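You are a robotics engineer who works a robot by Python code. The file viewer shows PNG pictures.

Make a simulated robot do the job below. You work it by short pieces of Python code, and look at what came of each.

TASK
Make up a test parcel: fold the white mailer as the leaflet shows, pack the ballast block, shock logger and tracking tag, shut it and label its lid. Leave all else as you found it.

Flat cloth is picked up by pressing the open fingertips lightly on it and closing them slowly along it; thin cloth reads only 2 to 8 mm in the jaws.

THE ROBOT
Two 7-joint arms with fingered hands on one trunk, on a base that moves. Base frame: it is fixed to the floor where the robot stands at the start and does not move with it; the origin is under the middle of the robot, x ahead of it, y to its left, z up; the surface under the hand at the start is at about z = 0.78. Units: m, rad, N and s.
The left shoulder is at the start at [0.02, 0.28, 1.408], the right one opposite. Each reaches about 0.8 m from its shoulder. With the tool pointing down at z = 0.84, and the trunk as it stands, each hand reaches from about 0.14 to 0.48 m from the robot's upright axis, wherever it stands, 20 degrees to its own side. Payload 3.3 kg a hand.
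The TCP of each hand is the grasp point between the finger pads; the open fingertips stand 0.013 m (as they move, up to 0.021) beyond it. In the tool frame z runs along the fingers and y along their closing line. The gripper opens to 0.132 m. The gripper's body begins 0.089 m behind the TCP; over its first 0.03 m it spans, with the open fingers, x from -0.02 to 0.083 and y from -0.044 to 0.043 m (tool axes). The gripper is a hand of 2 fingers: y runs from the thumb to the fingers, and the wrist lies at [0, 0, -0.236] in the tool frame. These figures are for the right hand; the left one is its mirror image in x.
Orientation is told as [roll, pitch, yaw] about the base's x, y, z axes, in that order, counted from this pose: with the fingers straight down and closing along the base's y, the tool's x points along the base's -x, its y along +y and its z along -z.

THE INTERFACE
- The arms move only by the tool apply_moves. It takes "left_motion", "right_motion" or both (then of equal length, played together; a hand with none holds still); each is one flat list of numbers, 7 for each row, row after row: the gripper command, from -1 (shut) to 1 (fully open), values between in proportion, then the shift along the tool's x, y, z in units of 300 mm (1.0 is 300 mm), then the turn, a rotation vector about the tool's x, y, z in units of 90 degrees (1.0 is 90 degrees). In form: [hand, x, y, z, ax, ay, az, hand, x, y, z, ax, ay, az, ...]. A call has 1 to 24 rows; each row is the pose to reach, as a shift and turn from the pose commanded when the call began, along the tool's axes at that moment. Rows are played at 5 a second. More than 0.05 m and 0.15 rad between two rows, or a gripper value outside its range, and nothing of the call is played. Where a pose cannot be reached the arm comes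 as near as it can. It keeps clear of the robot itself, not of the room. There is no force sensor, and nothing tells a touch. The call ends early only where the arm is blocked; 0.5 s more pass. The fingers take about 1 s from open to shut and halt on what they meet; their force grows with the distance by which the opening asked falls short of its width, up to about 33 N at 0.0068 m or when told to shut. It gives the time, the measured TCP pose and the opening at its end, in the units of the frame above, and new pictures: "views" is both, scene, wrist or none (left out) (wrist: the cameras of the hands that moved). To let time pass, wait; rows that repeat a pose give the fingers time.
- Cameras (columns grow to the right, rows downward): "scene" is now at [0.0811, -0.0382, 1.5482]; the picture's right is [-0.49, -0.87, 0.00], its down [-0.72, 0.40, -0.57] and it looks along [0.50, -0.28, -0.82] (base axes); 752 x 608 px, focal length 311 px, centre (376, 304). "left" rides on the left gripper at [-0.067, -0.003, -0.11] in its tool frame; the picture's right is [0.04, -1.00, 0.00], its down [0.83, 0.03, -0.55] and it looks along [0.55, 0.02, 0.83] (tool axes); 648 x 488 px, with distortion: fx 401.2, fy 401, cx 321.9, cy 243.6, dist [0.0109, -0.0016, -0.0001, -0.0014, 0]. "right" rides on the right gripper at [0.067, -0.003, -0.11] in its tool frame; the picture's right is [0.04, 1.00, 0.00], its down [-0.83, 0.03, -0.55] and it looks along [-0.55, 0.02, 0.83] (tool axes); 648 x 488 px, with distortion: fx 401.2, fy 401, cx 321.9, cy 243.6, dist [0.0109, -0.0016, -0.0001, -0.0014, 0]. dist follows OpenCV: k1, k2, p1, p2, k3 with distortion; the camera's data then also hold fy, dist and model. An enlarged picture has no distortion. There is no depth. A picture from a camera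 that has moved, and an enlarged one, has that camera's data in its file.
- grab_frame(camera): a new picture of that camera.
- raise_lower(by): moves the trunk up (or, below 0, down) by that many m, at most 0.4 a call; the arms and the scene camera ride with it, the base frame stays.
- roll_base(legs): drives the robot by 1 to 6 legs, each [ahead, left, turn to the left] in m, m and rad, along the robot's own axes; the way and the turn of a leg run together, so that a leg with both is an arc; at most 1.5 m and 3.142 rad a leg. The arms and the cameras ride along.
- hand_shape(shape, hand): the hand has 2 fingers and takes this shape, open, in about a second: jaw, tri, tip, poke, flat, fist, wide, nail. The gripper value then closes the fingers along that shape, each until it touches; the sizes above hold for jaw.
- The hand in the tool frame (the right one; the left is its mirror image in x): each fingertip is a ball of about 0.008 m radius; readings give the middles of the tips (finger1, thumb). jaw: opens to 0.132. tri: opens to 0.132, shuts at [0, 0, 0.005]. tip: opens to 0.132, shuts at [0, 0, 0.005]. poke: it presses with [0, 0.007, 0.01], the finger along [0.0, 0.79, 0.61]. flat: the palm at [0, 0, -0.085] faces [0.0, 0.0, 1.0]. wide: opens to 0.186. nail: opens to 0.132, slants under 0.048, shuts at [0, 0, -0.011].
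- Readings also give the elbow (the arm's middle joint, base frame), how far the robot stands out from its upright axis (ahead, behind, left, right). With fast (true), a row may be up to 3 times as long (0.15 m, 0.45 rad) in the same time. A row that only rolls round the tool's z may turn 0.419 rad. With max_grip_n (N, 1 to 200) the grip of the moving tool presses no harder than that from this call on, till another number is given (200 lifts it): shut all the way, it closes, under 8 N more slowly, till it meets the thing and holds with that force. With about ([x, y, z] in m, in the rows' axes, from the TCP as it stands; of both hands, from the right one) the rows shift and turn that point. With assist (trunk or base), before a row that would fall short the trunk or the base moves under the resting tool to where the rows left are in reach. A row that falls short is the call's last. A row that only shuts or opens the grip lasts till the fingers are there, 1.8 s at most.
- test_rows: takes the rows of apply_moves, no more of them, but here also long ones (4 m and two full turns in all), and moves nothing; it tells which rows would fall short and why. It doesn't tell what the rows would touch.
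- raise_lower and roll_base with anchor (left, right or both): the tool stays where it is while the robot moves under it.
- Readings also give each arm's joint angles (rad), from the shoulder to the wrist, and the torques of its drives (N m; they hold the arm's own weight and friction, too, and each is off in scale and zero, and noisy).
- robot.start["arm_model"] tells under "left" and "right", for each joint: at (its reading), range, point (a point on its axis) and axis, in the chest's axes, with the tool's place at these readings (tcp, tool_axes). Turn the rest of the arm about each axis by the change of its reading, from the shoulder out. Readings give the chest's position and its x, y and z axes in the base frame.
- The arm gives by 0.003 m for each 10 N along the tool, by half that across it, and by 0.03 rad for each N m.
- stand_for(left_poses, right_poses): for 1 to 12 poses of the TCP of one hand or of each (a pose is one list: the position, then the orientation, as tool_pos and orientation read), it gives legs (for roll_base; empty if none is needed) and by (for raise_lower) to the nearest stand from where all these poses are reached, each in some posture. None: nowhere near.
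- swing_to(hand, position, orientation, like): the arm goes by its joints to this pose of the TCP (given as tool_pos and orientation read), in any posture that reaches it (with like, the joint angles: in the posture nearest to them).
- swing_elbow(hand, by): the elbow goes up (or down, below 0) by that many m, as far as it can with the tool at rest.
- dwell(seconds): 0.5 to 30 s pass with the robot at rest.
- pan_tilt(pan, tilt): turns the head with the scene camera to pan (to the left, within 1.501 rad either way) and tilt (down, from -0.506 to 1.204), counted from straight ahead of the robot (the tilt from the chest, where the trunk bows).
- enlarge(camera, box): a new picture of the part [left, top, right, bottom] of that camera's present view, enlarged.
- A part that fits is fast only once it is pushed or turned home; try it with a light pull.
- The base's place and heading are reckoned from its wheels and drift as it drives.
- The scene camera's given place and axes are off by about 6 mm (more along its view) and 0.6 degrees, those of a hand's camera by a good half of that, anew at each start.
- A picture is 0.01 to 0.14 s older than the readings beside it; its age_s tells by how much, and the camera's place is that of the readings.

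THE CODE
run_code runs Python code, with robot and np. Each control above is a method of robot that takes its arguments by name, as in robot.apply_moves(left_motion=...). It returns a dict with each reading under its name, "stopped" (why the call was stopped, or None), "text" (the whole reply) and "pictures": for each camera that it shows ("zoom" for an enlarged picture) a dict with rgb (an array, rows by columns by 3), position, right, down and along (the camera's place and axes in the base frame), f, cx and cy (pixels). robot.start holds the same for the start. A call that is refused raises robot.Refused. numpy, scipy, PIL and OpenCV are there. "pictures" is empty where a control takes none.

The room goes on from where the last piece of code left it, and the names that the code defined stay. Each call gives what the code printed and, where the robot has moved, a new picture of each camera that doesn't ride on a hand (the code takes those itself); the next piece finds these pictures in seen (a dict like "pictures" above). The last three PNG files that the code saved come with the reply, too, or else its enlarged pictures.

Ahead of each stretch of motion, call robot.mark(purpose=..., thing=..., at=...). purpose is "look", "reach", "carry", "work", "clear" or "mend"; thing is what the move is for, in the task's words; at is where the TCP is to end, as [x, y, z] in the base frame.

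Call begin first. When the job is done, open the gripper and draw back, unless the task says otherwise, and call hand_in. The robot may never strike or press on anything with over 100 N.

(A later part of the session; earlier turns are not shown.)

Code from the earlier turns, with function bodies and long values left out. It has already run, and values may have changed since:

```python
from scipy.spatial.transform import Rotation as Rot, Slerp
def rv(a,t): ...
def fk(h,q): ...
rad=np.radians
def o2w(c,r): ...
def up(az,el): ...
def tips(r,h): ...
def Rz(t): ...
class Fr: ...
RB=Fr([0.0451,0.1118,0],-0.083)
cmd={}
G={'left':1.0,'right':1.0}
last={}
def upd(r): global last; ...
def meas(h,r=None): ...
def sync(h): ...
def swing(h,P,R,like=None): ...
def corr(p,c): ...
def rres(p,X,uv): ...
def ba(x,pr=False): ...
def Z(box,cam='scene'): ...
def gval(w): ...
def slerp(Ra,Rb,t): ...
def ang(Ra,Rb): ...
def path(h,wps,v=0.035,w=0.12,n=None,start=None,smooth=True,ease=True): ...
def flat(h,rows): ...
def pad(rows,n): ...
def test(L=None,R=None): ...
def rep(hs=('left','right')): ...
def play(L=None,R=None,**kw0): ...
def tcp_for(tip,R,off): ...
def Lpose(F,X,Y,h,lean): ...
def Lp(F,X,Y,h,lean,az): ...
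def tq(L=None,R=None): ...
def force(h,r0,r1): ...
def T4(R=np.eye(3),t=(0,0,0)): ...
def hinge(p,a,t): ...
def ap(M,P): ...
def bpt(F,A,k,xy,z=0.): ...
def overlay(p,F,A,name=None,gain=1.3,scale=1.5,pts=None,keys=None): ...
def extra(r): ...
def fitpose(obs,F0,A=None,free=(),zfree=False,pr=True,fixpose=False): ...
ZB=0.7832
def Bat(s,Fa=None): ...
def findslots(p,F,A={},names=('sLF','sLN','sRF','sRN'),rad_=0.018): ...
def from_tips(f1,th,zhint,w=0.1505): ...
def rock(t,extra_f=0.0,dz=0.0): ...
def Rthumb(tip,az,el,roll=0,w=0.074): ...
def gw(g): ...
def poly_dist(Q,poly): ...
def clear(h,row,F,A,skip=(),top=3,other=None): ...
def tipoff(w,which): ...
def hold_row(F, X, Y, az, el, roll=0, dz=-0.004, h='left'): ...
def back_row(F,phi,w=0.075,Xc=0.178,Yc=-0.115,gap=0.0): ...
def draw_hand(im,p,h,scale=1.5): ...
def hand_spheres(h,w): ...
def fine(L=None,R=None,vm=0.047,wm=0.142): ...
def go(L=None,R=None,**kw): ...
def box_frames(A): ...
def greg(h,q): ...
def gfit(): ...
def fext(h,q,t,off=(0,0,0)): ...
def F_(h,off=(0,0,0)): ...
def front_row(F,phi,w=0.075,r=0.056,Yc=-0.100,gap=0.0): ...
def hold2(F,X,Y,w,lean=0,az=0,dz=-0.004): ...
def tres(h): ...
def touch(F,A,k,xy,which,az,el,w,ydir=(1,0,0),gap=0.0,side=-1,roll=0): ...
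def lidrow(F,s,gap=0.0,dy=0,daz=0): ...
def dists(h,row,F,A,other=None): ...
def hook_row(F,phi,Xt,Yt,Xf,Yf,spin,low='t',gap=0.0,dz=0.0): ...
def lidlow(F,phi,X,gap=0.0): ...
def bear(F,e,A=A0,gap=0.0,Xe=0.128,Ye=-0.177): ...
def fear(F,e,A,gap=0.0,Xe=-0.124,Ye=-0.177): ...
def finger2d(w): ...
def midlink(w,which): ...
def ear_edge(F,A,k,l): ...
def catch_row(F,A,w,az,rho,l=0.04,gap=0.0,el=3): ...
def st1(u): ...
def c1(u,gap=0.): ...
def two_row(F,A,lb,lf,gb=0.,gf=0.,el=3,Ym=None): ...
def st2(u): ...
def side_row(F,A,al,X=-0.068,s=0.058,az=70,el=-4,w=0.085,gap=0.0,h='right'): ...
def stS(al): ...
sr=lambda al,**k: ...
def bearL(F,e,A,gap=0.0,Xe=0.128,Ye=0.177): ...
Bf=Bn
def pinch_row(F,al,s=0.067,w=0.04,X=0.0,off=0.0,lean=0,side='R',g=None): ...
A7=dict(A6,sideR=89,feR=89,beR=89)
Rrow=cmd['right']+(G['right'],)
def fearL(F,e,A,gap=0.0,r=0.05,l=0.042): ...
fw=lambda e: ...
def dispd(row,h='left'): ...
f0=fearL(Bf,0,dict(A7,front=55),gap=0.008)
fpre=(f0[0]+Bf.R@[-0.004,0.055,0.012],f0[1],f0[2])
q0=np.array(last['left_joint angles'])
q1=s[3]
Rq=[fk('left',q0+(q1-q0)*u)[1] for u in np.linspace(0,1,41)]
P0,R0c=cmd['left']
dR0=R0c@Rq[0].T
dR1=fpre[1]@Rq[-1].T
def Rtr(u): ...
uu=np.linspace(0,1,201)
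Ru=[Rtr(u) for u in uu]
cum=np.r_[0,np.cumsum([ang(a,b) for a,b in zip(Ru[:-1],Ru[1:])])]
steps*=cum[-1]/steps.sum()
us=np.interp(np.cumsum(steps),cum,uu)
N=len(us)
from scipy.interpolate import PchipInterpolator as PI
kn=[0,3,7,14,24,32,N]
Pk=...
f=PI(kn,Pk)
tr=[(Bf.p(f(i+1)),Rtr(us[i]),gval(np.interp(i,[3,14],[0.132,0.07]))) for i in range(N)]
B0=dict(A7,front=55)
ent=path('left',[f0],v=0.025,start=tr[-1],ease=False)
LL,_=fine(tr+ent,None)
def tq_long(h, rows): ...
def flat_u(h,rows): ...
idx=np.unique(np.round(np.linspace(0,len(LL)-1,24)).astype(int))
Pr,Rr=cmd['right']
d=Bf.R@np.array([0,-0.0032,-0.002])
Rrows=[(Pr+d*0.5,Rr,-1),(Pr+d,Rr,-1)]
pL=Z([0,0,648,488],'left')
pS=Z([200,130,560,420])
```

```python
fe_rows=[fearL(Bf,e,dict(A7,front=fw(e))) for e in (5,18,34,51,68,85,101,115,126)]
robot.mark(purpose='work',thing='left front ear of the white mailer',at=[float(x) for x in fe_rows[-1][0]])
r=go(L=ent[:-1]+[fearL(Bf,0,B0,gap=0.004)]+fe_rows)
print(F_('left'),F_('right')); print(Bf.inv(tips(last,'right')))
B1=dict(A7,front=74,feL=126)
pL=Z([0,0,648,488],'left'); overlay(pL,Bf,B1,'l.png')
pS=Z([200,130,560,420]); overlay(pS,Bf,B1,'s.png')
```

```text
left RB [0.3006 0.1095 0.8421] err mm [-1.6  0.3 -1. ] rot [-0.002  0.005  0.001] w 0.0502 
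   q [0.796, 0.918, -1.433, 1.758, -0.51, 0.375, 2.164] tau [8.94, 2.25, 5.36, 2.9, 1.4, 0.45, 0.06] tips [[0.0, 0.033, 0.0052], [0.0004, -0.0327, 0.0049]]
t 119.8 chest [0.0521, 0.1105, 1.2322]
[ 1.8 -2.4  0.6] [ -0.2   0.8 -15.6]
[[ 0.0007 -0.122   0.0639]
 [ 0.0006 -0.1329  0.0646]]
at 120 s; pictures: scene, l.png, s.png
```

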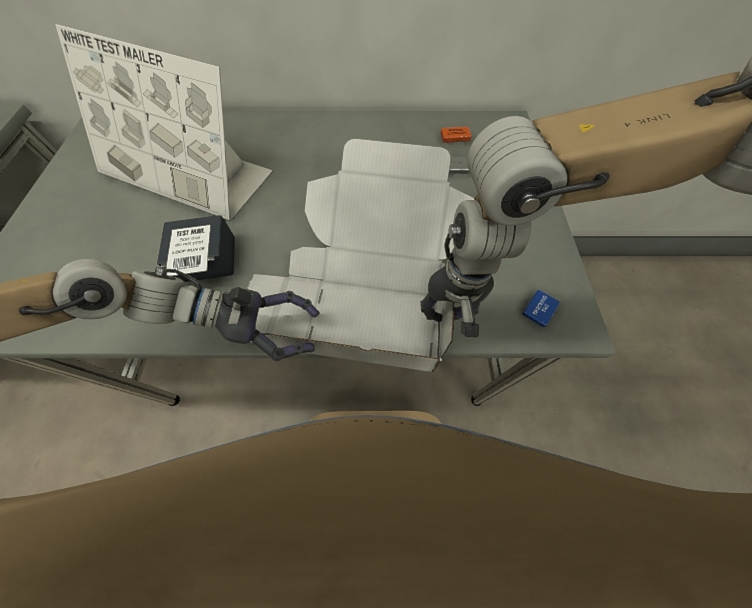

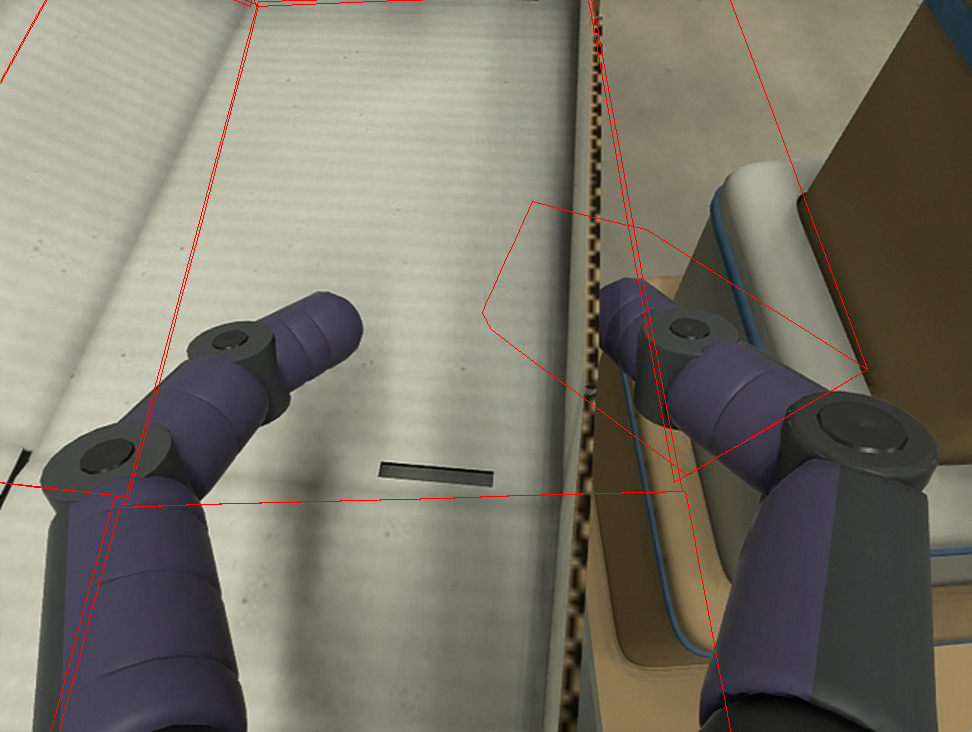

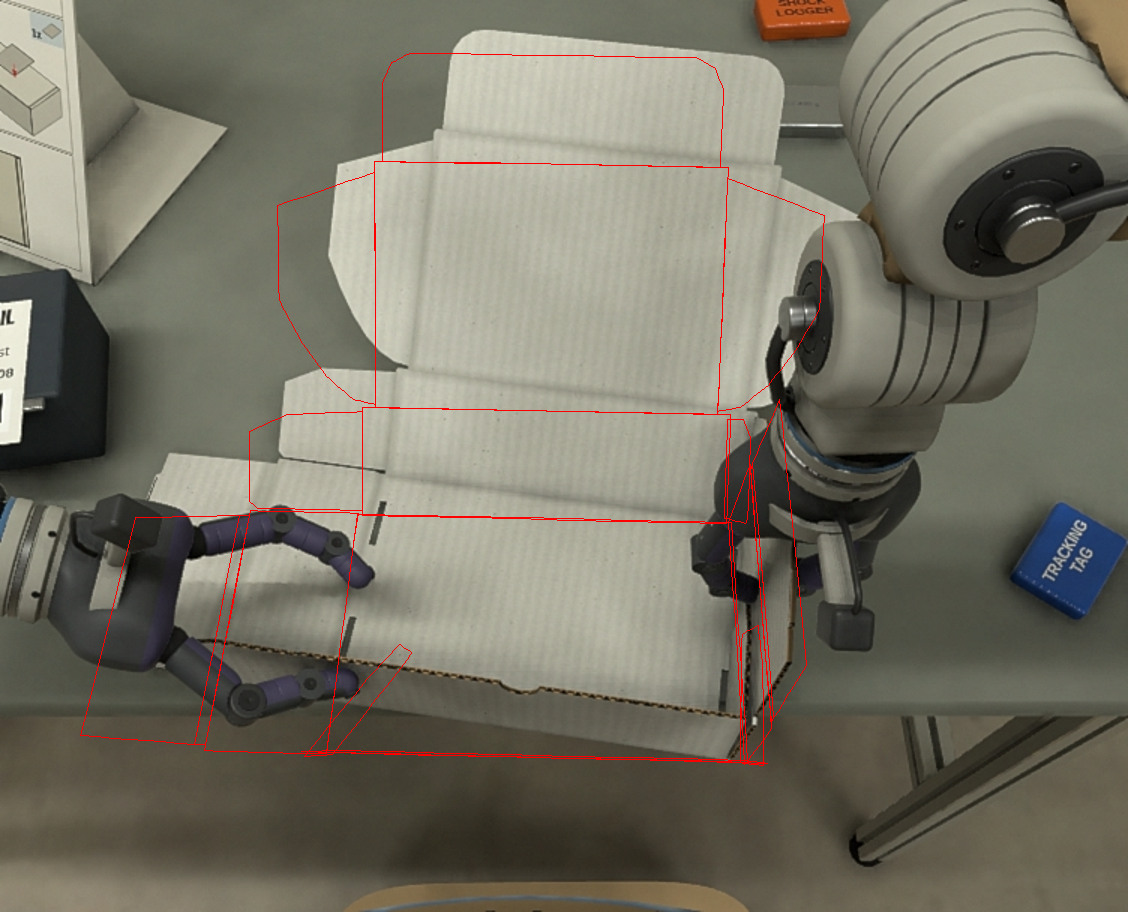

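```python
obs=[(pS,'inL',(0.0755,0.277),(169,453),1.5),(pS,'base',(0.043,0.1195),(378,523),1.5),(pS,'base',(-0.043,0.1195),(348,637),1.5),(pS,'base',(-0.043,-0.1195),(724,690),1.5),
(pS,'dustL',(0.285,0.179),(338,164),1.5),(pS,'beL',(0.137,0.2),(285,381),1.5),(pS,'front',(-0.154,-0.1235),(745,716),1.5),(pL,'base',(-0.043,0.1195),(436,474),1.5)]
Bn,B2=fitpose(obs,Bf,dict(A7,front=90),free=('front','back'))
overlay(pS,Bn,B2,'s.png'); overlay(pL,Bn,B2,'l.png')
pr=Z([0,0,648,488],'right'); overlay(pr,Bn,B2,'r.png')
print(Bn.inv(tips(last,'left')),Bn.inv(tips(last,'right')))
```

```text
pose RB [ 0.3423 -0.005   0.7832] th deg -8.61 {'front': np.float64(89.5), 'back': np.float64(30.9)} res mm [0.4 1.  1.3 0.6 1.3 1.2 1.7 3.3]
[[-0.0251  0.1064  0.0563]
 [-0.0904  0.0989  0.0564]] [[-0.0043 -0.1218  0.0639]
 [-0.0031 -0.1327  0.0646]]
at 120 s; pictures: s.png, l.png, r.png
```

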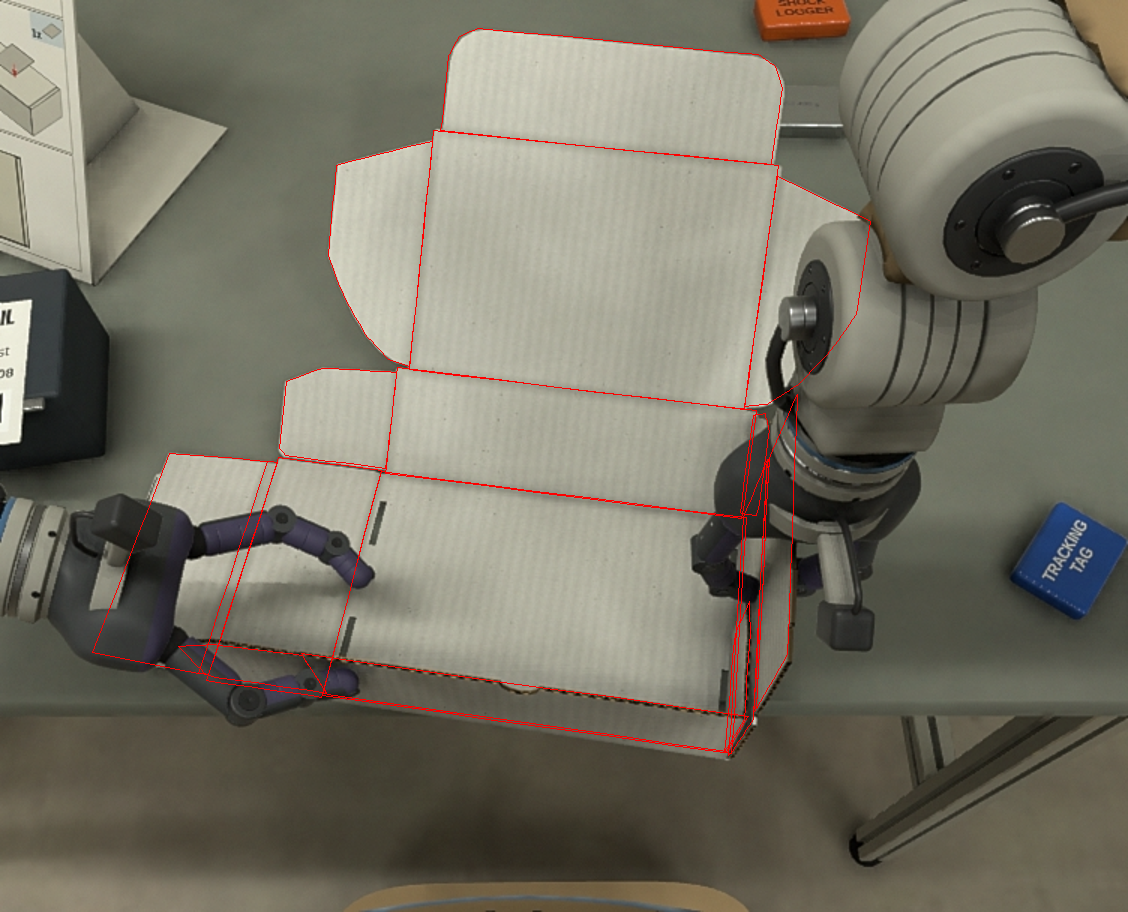

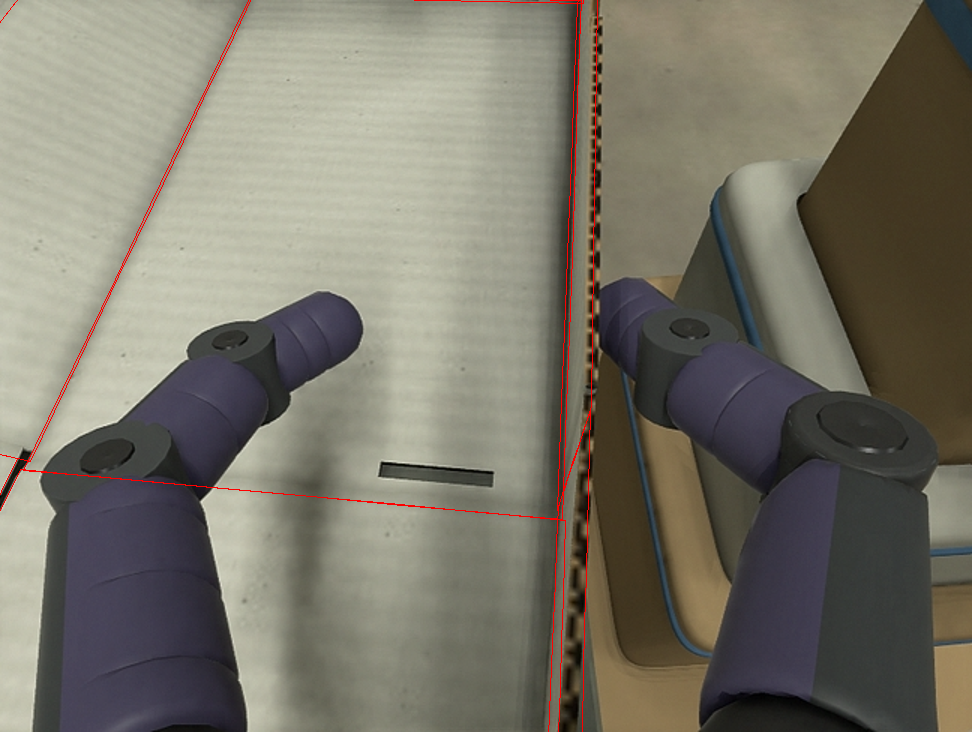

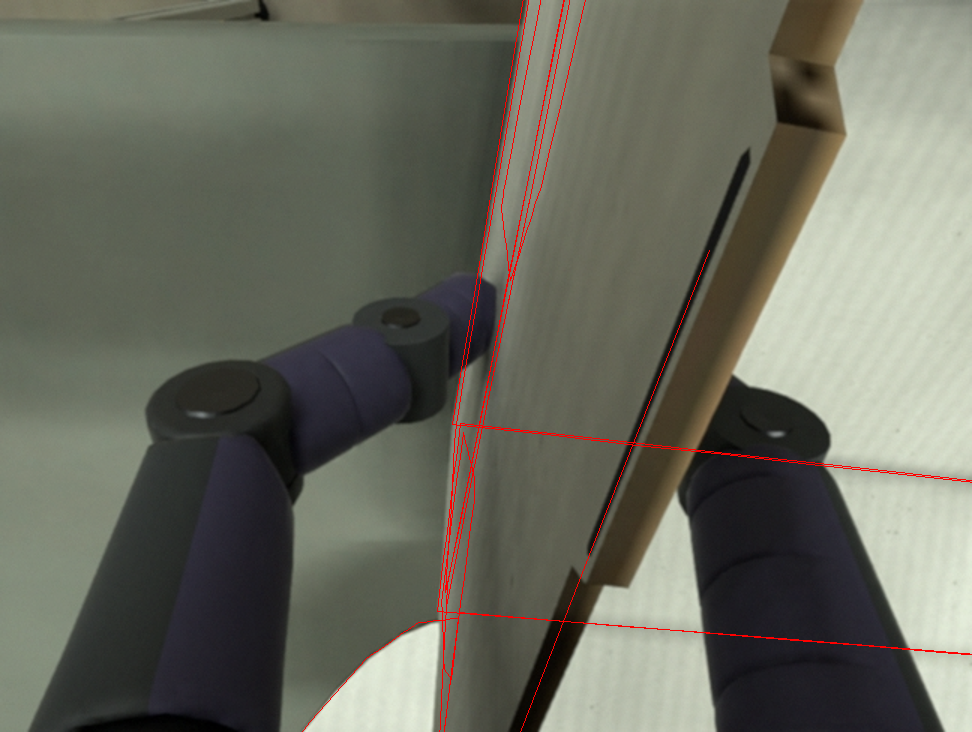

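```python
Bold=Bf; Bf=Bn
Bsq=Fr(RB.p([0.322,-0.003,ZB]),RB.th+rad(-0.5))
P0,R0c=cmd['left']
def fearT(F,e,A,gap=0.0,r=0.038,l=0.066): return fearL(F,e,A,gap=gap,r=r,l=l)
f0=fearT(Bsq,0,dict(A7,front=70),gap=0.008); fpre=(f0[0]+Bsq.R@[-0.002,0.035,0.008],f0[1],f0[2])
Lr=path('left',[(P0+Bf.R@[-0.028,0.012,0],R0c,gval(0.06)),(P0+Bf.R@[-0.04,0.10,-0.005],slerp(R0c,f0[1],0.6),gval(0.07)),fpre],v=0.028)
for r in Lr: print(Bf.inv(r[0]).round(3),clear('left',r,Bf,dict(B2,front=72),top=2),'|',clear('left',r,Bsq,dict(B2,front=72),top=2))
Pr,Rr=cmd['right']; Pm=meas('right')[0]
print(Pm-Pr)
up_=np.array([0,0,0.0045])
Rr_=[(Pr,Rr,-1)]*(len(Lr)-3)+[(Pr+up_*0.6,Rr,-1),(Pr+up_,rv([0,0,1],rad(1))@Rr,-1),(Pr+up_,rv([0,0,1],rad(3))@Rr,-1),(Pr+up_,rv([0,0,1],rad(4.5))@Rr,-1),(Pr+up_,rv([0,0,1],rad(5))@Rr,-1)]
print(tq(*fine(Lr,Rr_)))
```

```text
[-0.07   0.112  0.06 ] ttip-front -7, tdist-front -3 | thub1-feL 11, tmid-feL 12
[-0.083  0.131  0.059] ttip-front 8, ttip-feL 9 | thub2-feL 1, tmid-feL 1
[-0.089  0.153  0.058] ttip-feL 17, tdist-feL 21 | thub2-feL -4, tmid-feL -0
[-0.093  0.179  0.056] ttip-feL 21, tdist-feL 26 | thub2-feL -1, tdist-feL -1
[-0.101  0.2    0.053] ftip-feL 30, ttip-feL 31 | ttip-feL -3, tdist-feL 3
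[-0.115  0.216  0.045] ftip-feL 23, fdist-feL 31 | ttip-feL 12, tdist-feL 21
[-0.124  0.221  0.04 ] ftip-feL 21, fdist-feL 31 | ttip-feL 21, tdist-feL 30
[0.0006 0.0022 0.0045]
every row is in reach
at 120 s; pictures: scene
```

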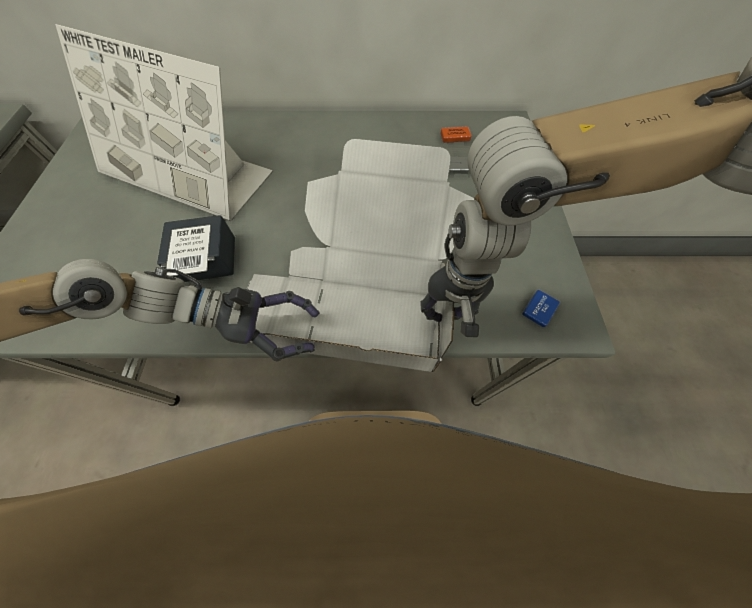

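```python
Rr_=[(Pr,Rr,-1)]+Rr_
robot.mark(purpose='mend',thing='white mailer (turned askew)',at=[float(x) for x in fpre[0]])
r=go(Lr,Rr_)
print(F_('left'),F_('right'))
B3=dict(B2,front=72)
pL=Z([0,0,648,488],'left'); overlay(pL,Bsq,B3,'l.png')
pS=Z([200,130,560,420]); overlay(pS,Bsq,B3,'s.png')
```

```text
left RB [0.2522 0.2306 0.8228] err mm [-0.4 -1.5 -0.1] rot [ 0.002  0.006 -0.004] w 0.0687 
   q [0.503, 1.21, -1.456, 1.658, -0.183, 0.756, 1.983] tau [5.57, 7.37, 3.09, 2.13, 0.55, 0.76, 0.05] tips [[0.0001, 0.0421, 0.0053], [0.0005, -0.0431, 0.0045]]
right RB [ 0.3189 -0.1307  0.8518] err mm [0.1 2.9 1.1] rot [-0.003 -0.003 -0.014] w 0.0012 
   q [1.618, 0.234, -1.946, 1.906, -1.197, -0.099, 1.607] tau [8.38, -0.81, 2.84, 0.39, 0.14, 0.16, -0.19] tips [[-0.0003, 0.0065, 0.0037], [-0.0003, -0.0044, 0.0028]]
t 122.1 chest [0.0525, 0.1106, 1.2326]
[-0.8  1.4  1.8] [-0.6  0.4 -8.3]
at 122 s; pictures: scene, l.png, s.png
```

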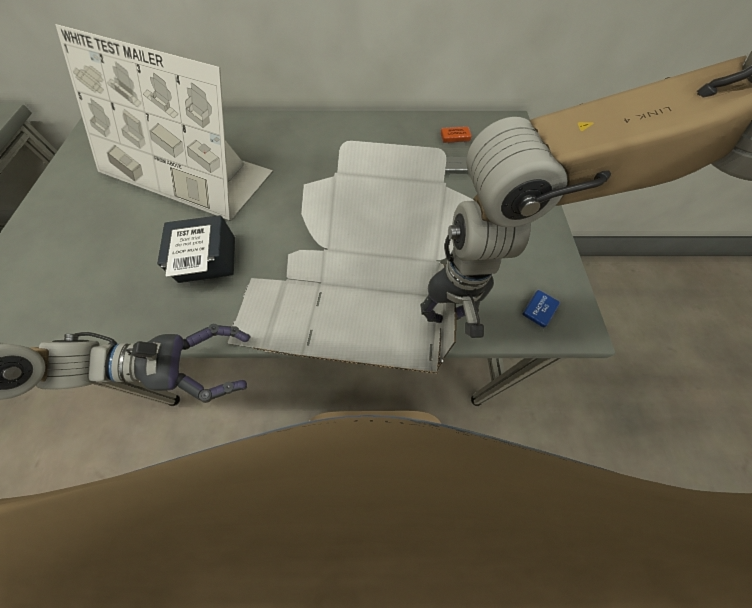

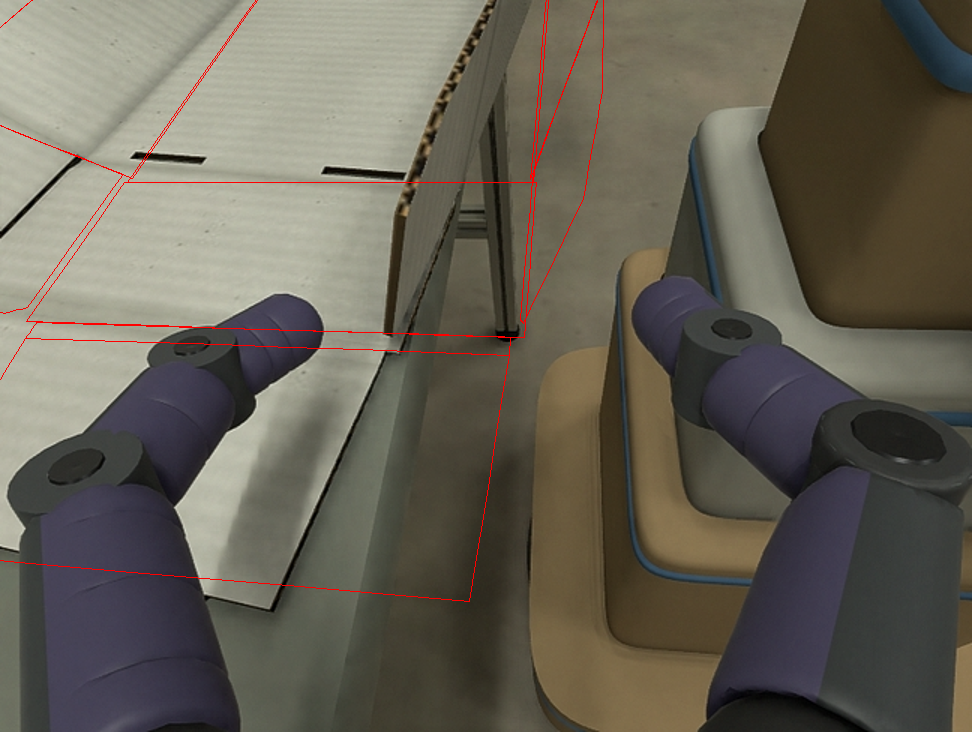

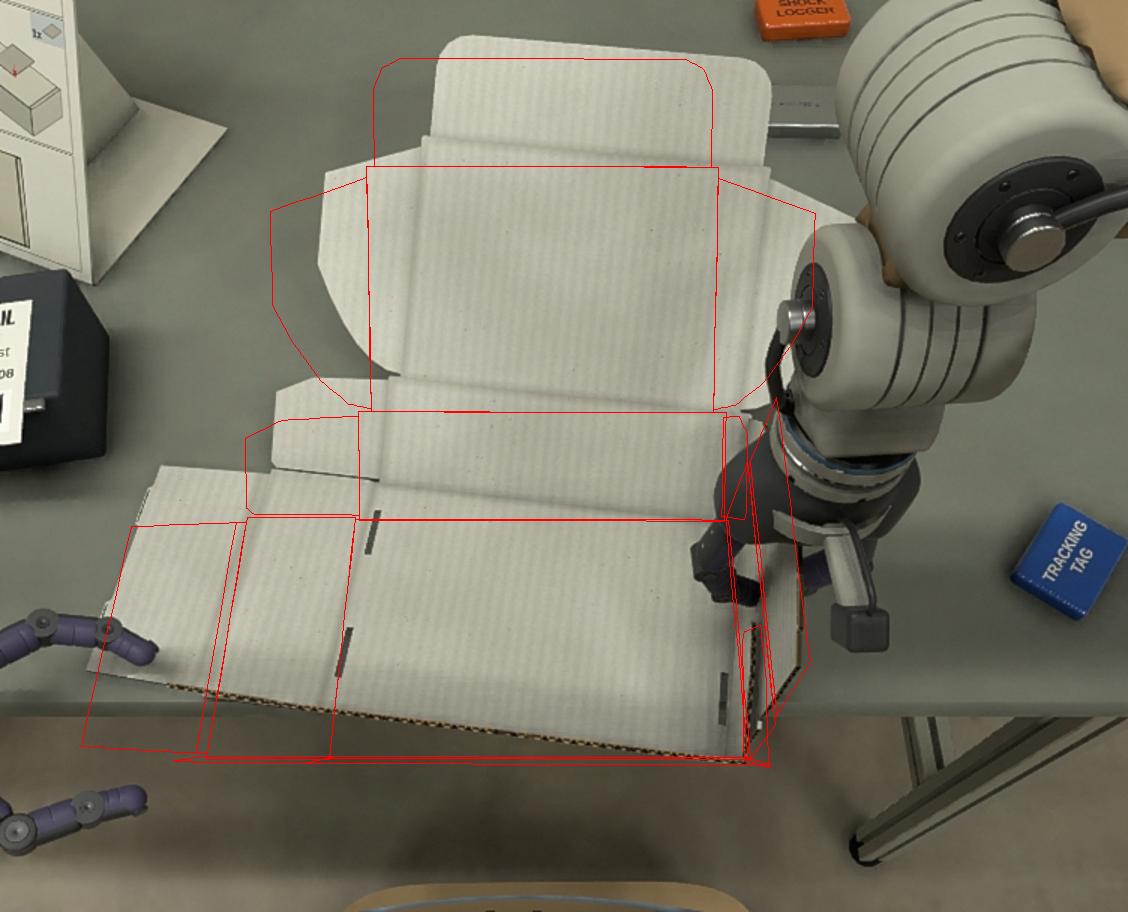

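```python
Pr2,Rr2=cmd['right']
rows=[(Pr2+[0,0,0.002],Rr2,-1),(Pr2+[0,0,0.0035],rv([0,0,1],rad(1))@Rr2,-1),(Pr2+[0,0,0.004],rv([0,0,1],rad(2))@Rr2,-1),(Pr2+[0,0,0.004],rv([0,0,1],rad(2.5))@Rr2,-1)]
robot.mark(purpose='mend',thing='white mailer (turned askew)',at=[float(x) for x in rows[-1][0]])
r=go(R=rows)
print(F_('left'),F_('right'))
pL=Z([0,0,648,488],'left'); overlay(pL,Bsq,B3,'l.png')
pS=Z([200,130,560,420]); overlay(pS,Bsq,B3,'s.png')
```

```text
right RB [ 0.3196 -0.133   0.8536] err mm [ 0.8  0.7 -1.1] rot [ 0.005  0.004 -0.008] w 0.001 
   q [1.625, 0.25, -1.944, 1.913, -1.19, -0.087, 1.546] tau [9.35, 0.02, 2.91, 0.56, -0.05, 0.04, -0.14] tips [[-0.0003, 0.0065, 0.0037], [-0.0003, -0.0044, 0.0028]]
t 124.0 chest [0.0526, 0.1106, 1.2326]
[-0.8  1.   1.7] [-0.1 -0.3 -6.3]
at 124 s; pictures: scene, l.png, s.png
```

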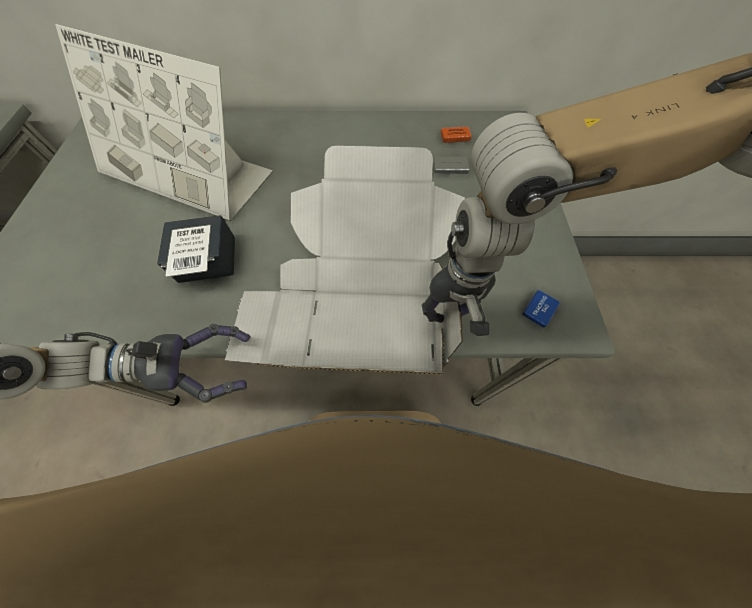

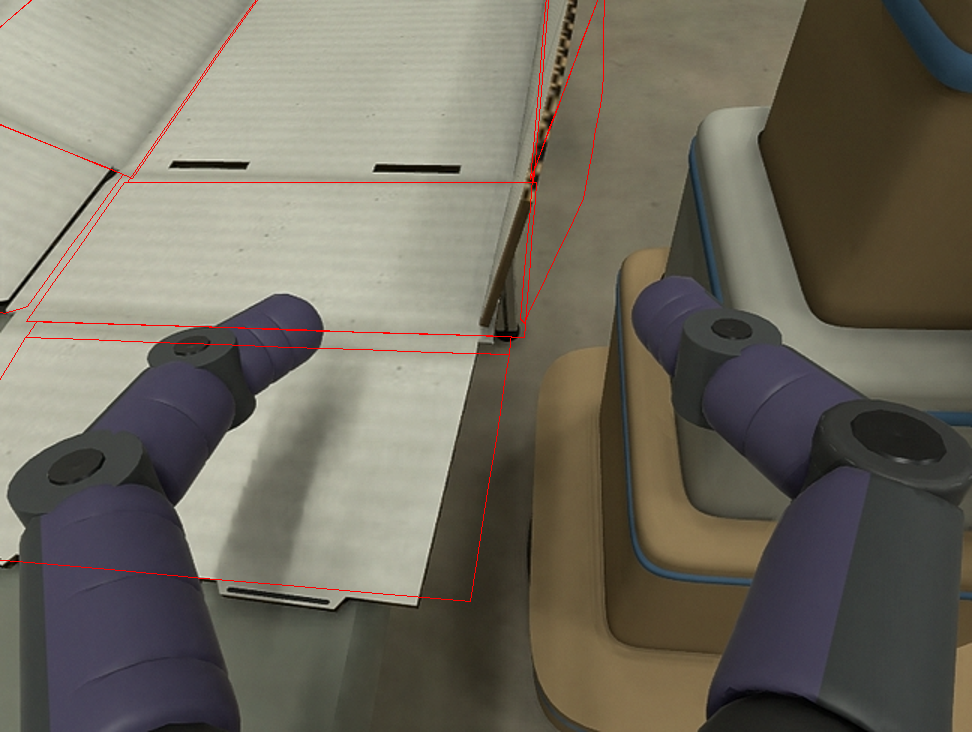

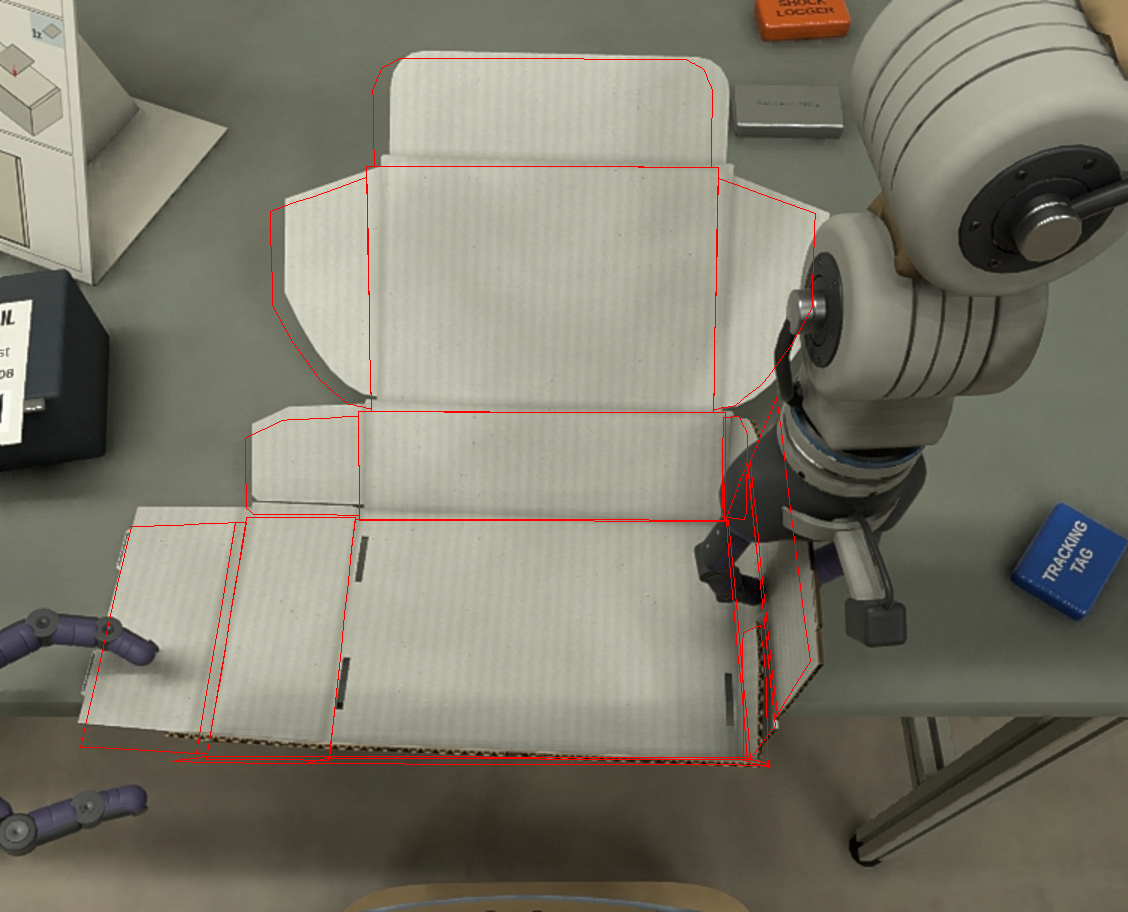

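```python
obs=[(pS,'inL',(0.0755,0.277),(137,507),1.5),(pS,'inL',(-0.0755,0.277),(79,722),1.5),(pS,'base',(0.043,0.1195),(362,559),1.5),(pS,'base',(-0.043,0.1195),(343,683),1.5),(pS,'base',(-0.043,-0.1195),(729,700),1.5),
(pS,'dustL',(0.285,0.179),(286,199),1.5),(pS,'beL',(0.137,0.2),(252,423),1.5),(pS,'front',(-0.154,-0.1235),(757,765),1.5),(pS,'inR',(-0.0755,-0.277),(821,664),1.5),
(pL,'base',(0.043,0.1195),(209,165),1.5),(pL,'base',(-0.043,0.1195),(417,169),1.5),(pL,'inL',(-0.0755,0.277),(418,604),1.5),(pL,'feL',(-0.137,0.2),(520,198),1.5)]
Bf,B3=fitpose(obs,Bsq,B3,free=('front','back','sideR'))
overlay(pL,Bf,B3,'l.png')
Rrow=cmd['right']+(G['right'],)
fw2=lambda e:float(np.interp(e,[0,12,60,127],[B3['front'],82,84,80]))
def fearT(F,e,A,gap=0.0,r=0.036,l=0.066):
    l=np.interp(e,[0,40,127],[0.067,0.062,0.055]); r=np.interp(e,[0,40,127],[0.04,0.036,0.04])
    return touch(F,dict(A,feL=e),'feL',(-0.082-r,0.1235+l),'t',-np.interp(e,[0,60,130],[82,90,90]),np.interp(e,[0,70,127],[20,28,36]),np.interp(e,[0,70],[0.07,0.05]),gap=gap)
es=(0,8,18,32,48,64,80,96,112,125)
for e in es:
    B=dict(B3,front=fw2(e)); r=fearT(Bf,e,B); print('fe',e,Bf.inv(r[0]).round(3),clear('left',r,Bf,dict(B,feL=e),skip=('ttip',),top=4,other=Rrow),dispd(r))
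print(Bf.inv(cmd['left'][0]))
```

```text
pose RB [ 0.3251 -0.0022  0.7833] th deg -2.79 {'front': np.float64(74.2), 'back': np.float64(31.7), 'sideR': np.float64(85.7)} res mm [1.6 1.4 1.  1.1 0.4 0.8 1.6 3.2 1.3 2.2 2.9 3.3 2.6]
fe 0 [-0.06   0.2    0.038] tdist-feL 3, thub2-feL 7, tmid-feL 16, ftip-spL 30 fhub1-disp 101
fe 8 [-0.048  0.199  0.04 ] tdist-feL 5, thub2-feL 9, tmid-feL 18, ftip-sideL 32 fhub1-disp 92
fe 18 [-0.036  0.196  0.041] tdist-feL 6, thub2-feL 12, tmid-feL 21, ftip-sideL 33 fhub1-disp 85
fe 32 [-0.023  0.189  0.041] tdist-feL 8, thub2-feL 14, tmid-feL 23, ftip-sideL 32 palm-disp 76
fe 48 [-0.011  0.177  0.042] tdist-feL 9, thub2-feL 17, tmid-feL 27, ftip-sideL 32 palm-disp 65
fe 64 [-0.002  0.163  0.043] tdist-feL 9, thub2-feL 17, tmid-feL 28, ftip-sideL 33 palm-disp 61
fe 80 [0.002 0.148 0.046] tdist-feL 9, thub2-feL 16, tmid-feL 27, ftip-sideL 35 flange-disp 67
fe 96 [0.004 0.132 0.048] tdist-feL 8, thub2-feL 14, tmid-feL 23, ftip-sideL 37 flange-disp 73
fe 112 [0.    0.116 0.049] tdist-feL 6, thub2-feL 10, tmid-feL 18, thub1-feL 29 flange-disp 85
fe 125 [-0.005  0.104  0.049] tdist-feL 5, thub2-feL 7, tmid-feL 13, thub1-feL 21 wrist-disp 98
[-0.0838  0.2305  0.0396]
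at 124 s; pictures: l.png
```

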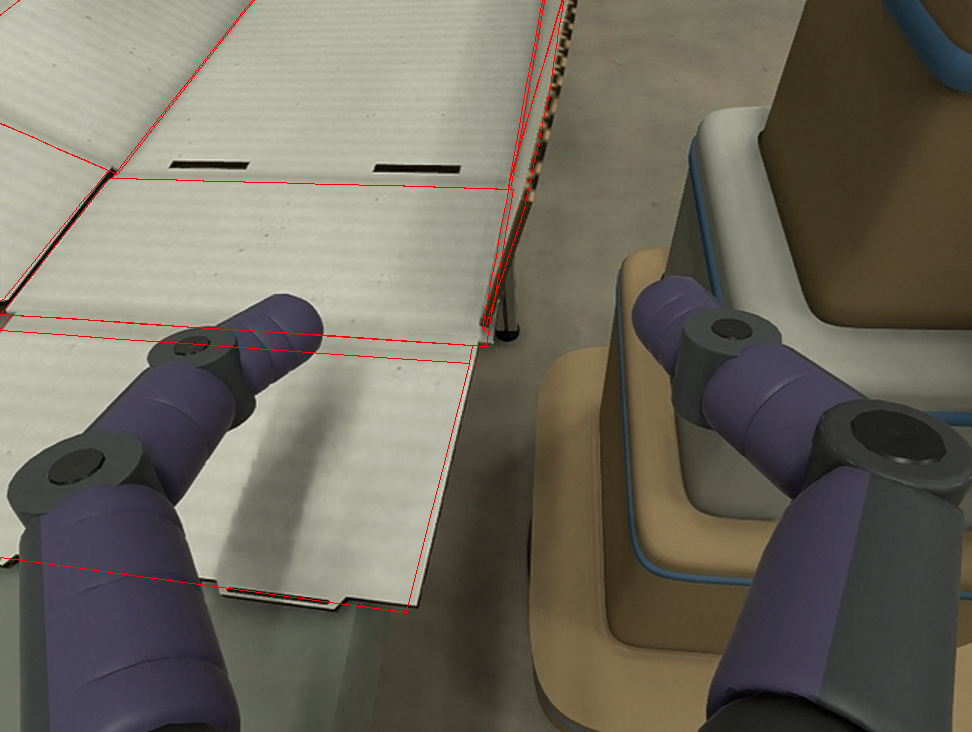

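```python
Pr3,Rr3=cmd['right']
Rr_=[(Pr3+[0,0,-z],Rr3,-1) for z in (0.004,0.008,0.0115,0.0135)]
f0=fearT(Bf,0,B3,gap=0.006)
Lr=path('left',[(f0[0]+Bf.R@[-0.004,0.012,0],f0[1],f0[2]),f0],n=4)
fe_rows=[fearT(Bf,e,dict(B3,front=fw2(e))) for e in es]
robot.mark(purpose='work',thing='left front ear of the white mailer',at=[float(x) for x in fe_rows[-1][0]])
r=go(Lr+fe_rows[:4],Rr_)
print(F_('left'),F_('right')); print(Bf.inv(tips(last,'right')))
B4=dict(B3,front=fw2(32),feL=32,sideR=89)
pL=Z([0,0,648,488],'left'); overlay(pL,Bf,B4,'l.png')
pS=Z([200,130,560,420]); overlay(pS,Bf,B4,'s.png')
```

```text
left RB [0.3097 0.1878 0.8232] err mm [-1.3  0.2 -1.1] rot [-0.002  0.002  0.001] w 0.061 
   q [0.749, 1.007, -1.463, 1.529, -0.456, 0.693, 2.007] tau [8.54, 4.61, 4.16, 2.24, 0.62, 0.89, 0.0] tips [[-0.0003, 0.0368, 0.0057], [0.0004, -0.0414, 0.0052]]
right RB [ 0.32   -0.1323  0.8507] err mm [1.2 1.3 9.5] rot [ 0.007  0.001 -0.005] w 0.0022 
   q [1.611, 0.25, -1.95, 1.897, -1.183, -0.096, 1.529] tau [5.1, -0.28, -0.09, -2.01, 0.18, -0.79, -0.1] tips [[0.0, 0.0079, 0.0032], [0.0, -0.0041, 0.003]]
t 126.1 chest [0.0528, 0.1113, 1.2335]
[-0.7  0.6  2.2] [  4.    1.2 -25.1]
[[ 0.     -0.1223  0.0644]
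 [ 0.0018 -0.1342  0.0643]]
at 126 s; pictures: scene, l.png, s.png
```

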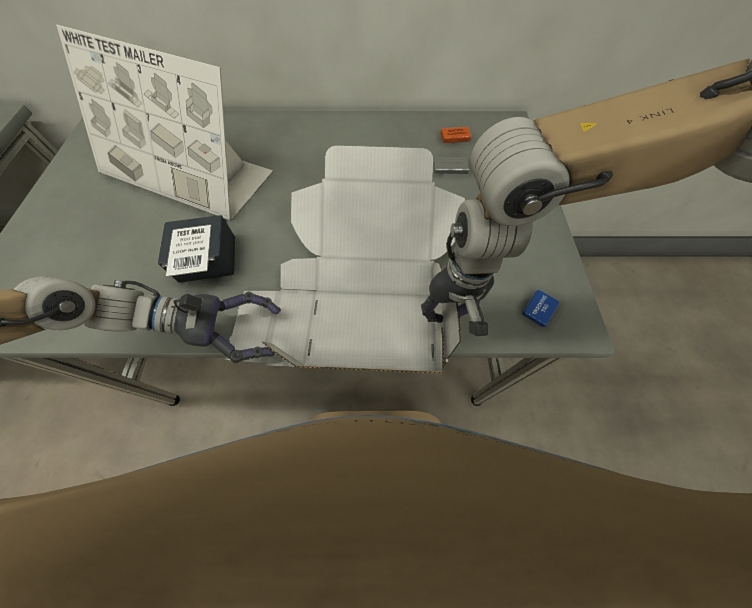

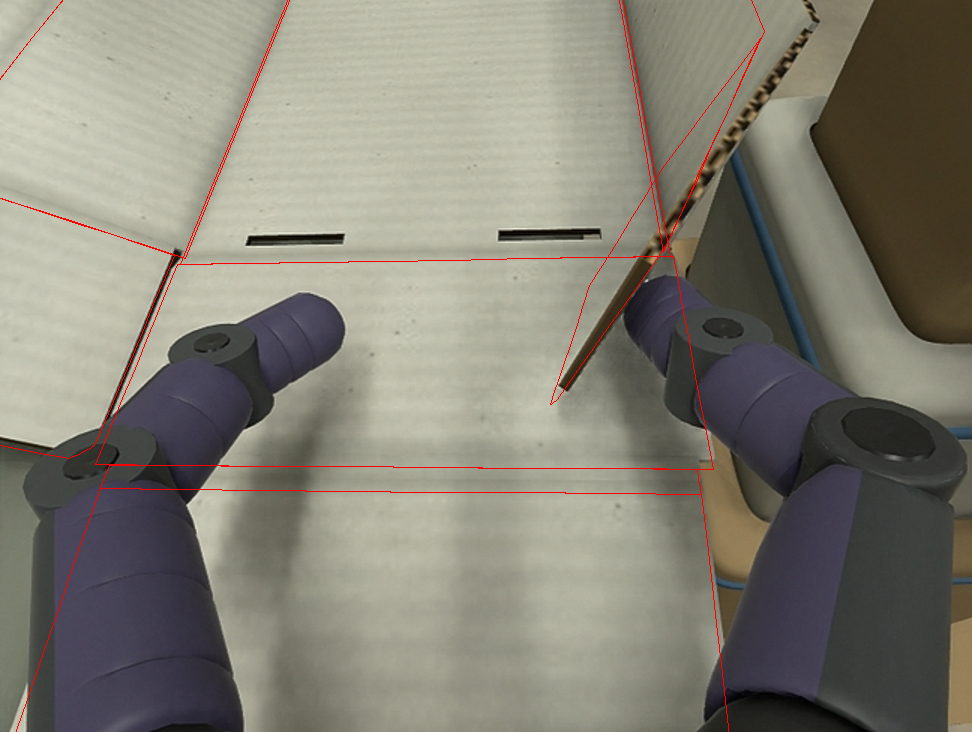

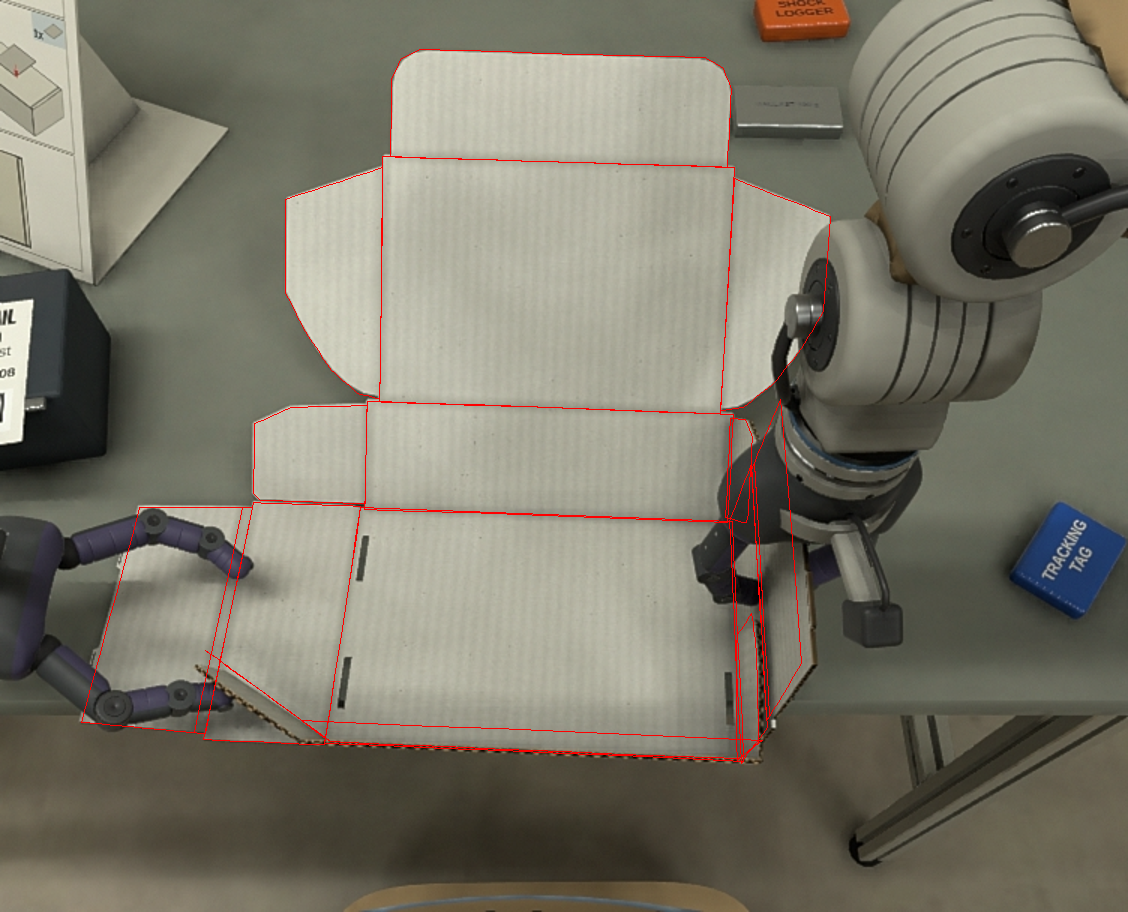

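```python
B5=dict(B3,front=75,feL=62,sideR=87)
Rrow=cmd['right']+(G['right'],)
best=[]
for az in (-55,-62,-70,-76):
  for el in (6,12,18,26):
    for w in (0.04,0.07,0.10):
      for roll in (0,-15,-30,-45):
        r=touch(Bf,B5,'beL',(0.133,0.189),'f',az,el,w,roll=roll)
        D,nm=dists('left',r,Bf,B5); m=(nm!='ftip')
        own=D['beL'][m].min(); oth=min(D[k].min() for k in D if k not in('beL','disp')); dd=float(dispd(r).split()[1])/1000
        best.append((round(min(own+0.012,oth,dd/1.5),4),az,el,w,roll,round(own,4),round(oth,4),dd))
best.sort(reverse=True)
for b in best[:14]: print([float(x) for x in b])
```

```text
[0.01, -55.0, 18.0, 0.04, -45.0, -0.002, 0.0102, 0.018]
[0.0098, -62.0, 12.0, 0.07, -30.0, -0.0022, 0.0109, 0.018]
[0.0095, -55.0, 18.0, 0.04, -30.0, -0.0025, 0.0121, 0.019]
[0.0094, -55.0, 12.0, 0.07, -45.0, -0.0026, 0.0097, 0.03]
[0.0093, -62.0, 12.0, 0.07, -15.0, -0.0027, 0.0099, 0.019]
[0.0093, -62.0, 12.0, 0.07, -45.0, -0.0019, 0.0095, 0.014]
[0.0092, -55.0, 12.0, 0.04, -30.0, -0.0015, 0.0092, 0.018]
[0.0091, -55.0, 12.0, 0.07, -30.0, -0.0029, 0.0111, 0.031]
[0.0091, -62.0, 18.0, 0.07, -45.0, -0.0029, 0.012, 0.015]
[0.0088, -55.0, 26.0, 0.04, -45.0, -0.0032, 0.0122, 0.019]
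[0.0088, -55.0, 18.0, 0.04, -15.0, -0.0032, 0.0115, 0.019]
[0.0088, -62.0, 18.0, 0.07, -30.0, -0.0032, 0.0121, 0.018]
[0.0087, -70.0, 6.0, 0.1, -30.0, -0.0029, 0.0111, 0.013]
[0.0084, -55.0, 18.0, 0.07, -45.0, -0.0036, 0.0122, 0.031]
at 126 s; pictures: none, as the robot has not moved
```

```python
Bw=dict(B3,front=76)
fe2=[fearT(Bf,e,Bw) for e in (48,64,80,96,112,126)]
fe3=[fearT(Bf,e,Bw) for e in (116,96,74,56)]
bw=lambda e:float(np.interp(e,[0,15,126],[31.7,36,38]))
def bearT(F,e,A,gap=0.0):
    l=np.interp(e,[0,40,127],[0.0655,0.06,0.052]); r=np.interp(e,[0,40,127],[0.051,0.047,0.045])
    return touch(F,dict(A,beL=e,back=bw(e)),'beL',(0.082+r,0.1235+l),'f',-np.interp(e,[0,12,80],[62,62,84]),np.interp(e,[0,12,70],[12,12,24]),0.07,gap=gap,roll=-np.interp(e,[0,80],[25,10]))
b0=bearT(Bf,0,B5,gap=0.005); bpre=(b0[0]-b0[1][:,2]*0.035*np.array([1,1,0])+[0,0,0.002],b0[1],b0[2])
mid=(Bf.p([0.0,0.205,0.045]),slerp(fe3[-1][1],b0[1],0.35),gval(0.06))
tr2=path('left',[mid,(Bf.p([0.045,0.225,0.04]),slerp(fe3[-1][1],b0[1],0.8),gval(0.07)),bpre],start=fe3[-1],v=0.025)
for r in tr2+[b0]: print(Bf.inv(r[0]).round(3),clear('left',r,Bf,B5,top=4),dispd(r))
eb=(0,8,18,31,46,62,78,94,110,125)
for e in eb:
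    r=bearT(Bf,e,B5); print('be',e,Bf.inv(r[0]).round(3),clear('left',r,Bf,dict(B5,beL=e,back=bw(e)),skip=('ftip',),top=4,other=Rrow),dispd(r))
print(tq(fine(fe2+fe3+tr2+[b0]+[bearT(Bf,e,B5) for e in eb],None)[0],None))
```

```text
[-0.009  0.179  0.047] ttip-feL 11, tdist-feL 20, thub2-feL 27, ftip-sideL 36 palm-disp 65
[-0.003  0.194  0.046] ttip-feL 18, tdist-feL 28, ftip-sideL 34, ftip-spL 34 palm-disp 60
[0.007 0.206 0.044] ttip-feL 24, ftip-inL 31, ftip-spL 31, ftip-sideL 32 fhub1-disp 46
[0.02  0.214 0.043] ftip-inL 27, fdist-inL 29, fhub2-inL 29, ttip-feL 29 fhub1-disp 30
[0.036 0.219 0.041] ftip-inL 23, fhub2-inL 24, fdist-inL 24, ftip-table 25 fhub1-disp 16
[0.053 0.217 0.037] ftip-table 20, fhub2-table 20, fhub2-inL 20, ftip-inL 20 fhub1-disp 10
[0.072 0.207 0.032] fhub2-table 13, ftip-table 13, fdist-table 14, ftip-beL 14 fprox-disp 11
[0.08  0.202 0.029] fhub2-table 9, ftip-beL 10, ftip-table 10, fdist-table 10 fprox-disp 14
[0.096 0.171 0.027] fdist-beL 3, fhub2-beL 3, ftip-beL 5, fhub2-table 7 palm-disp 16
be 0 [0.093 0.171 0.031] fdist-beL -2, fhub2-beL -0, fmid-beL 10, fhub2-table 11 palm-disp 19
be 8 [0.086 0.171 0.039] fdist-beL -1, fhub2-beL 1, fmid-beL 11, fhub2-table 21 palm-disp 23
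be 18 [0.077 0.17  0.048] fdist-beL 1, fhub2-beL 3, fmid-beL 12, fhub1-beL 29 palm-disp 27
be 31 [0.067 0.167 0.056] fdist-beL 3, fhub2-beL 6, fmid-beL 15, thub1-feL 28 palm-disp 31
be 46 [0.057 0.161 0.064] fdist-beL 6, fhub2-beL 10, fmid-beL 19, tmid-feL 24 palm-disp 40
be 62 [0.049 0.153 0.072] fdist-beL 8, fhub2-beL 14, tmid-feL 21, thub2-feL 21 palm-disp 50
be 78 [0.044 0.142 0.076] fdist-beL 9, fhub2-beL 17, tmid-feL 20, thub2-feL 21 palm-disp 58
be 94 [0.041 0.127 0.078] fdist-beL 10, fhub2-beL 18, thub1-feL 23, tmid-feL 23 flange-disp 64
be 110 [0.042 0.112 0.076] fdist-beL 10, fhub2-beL 18, thub1-feL 24, tmid-feL 28 flange-disp 66
be 125 [0.045 0.099 0.072] fdist-beL 9, fhub2-beL 16, fmid-beL 27, thub1-feL 27 wrist-disp 65
every row is in reach
at 126 s; pictures: scene
```

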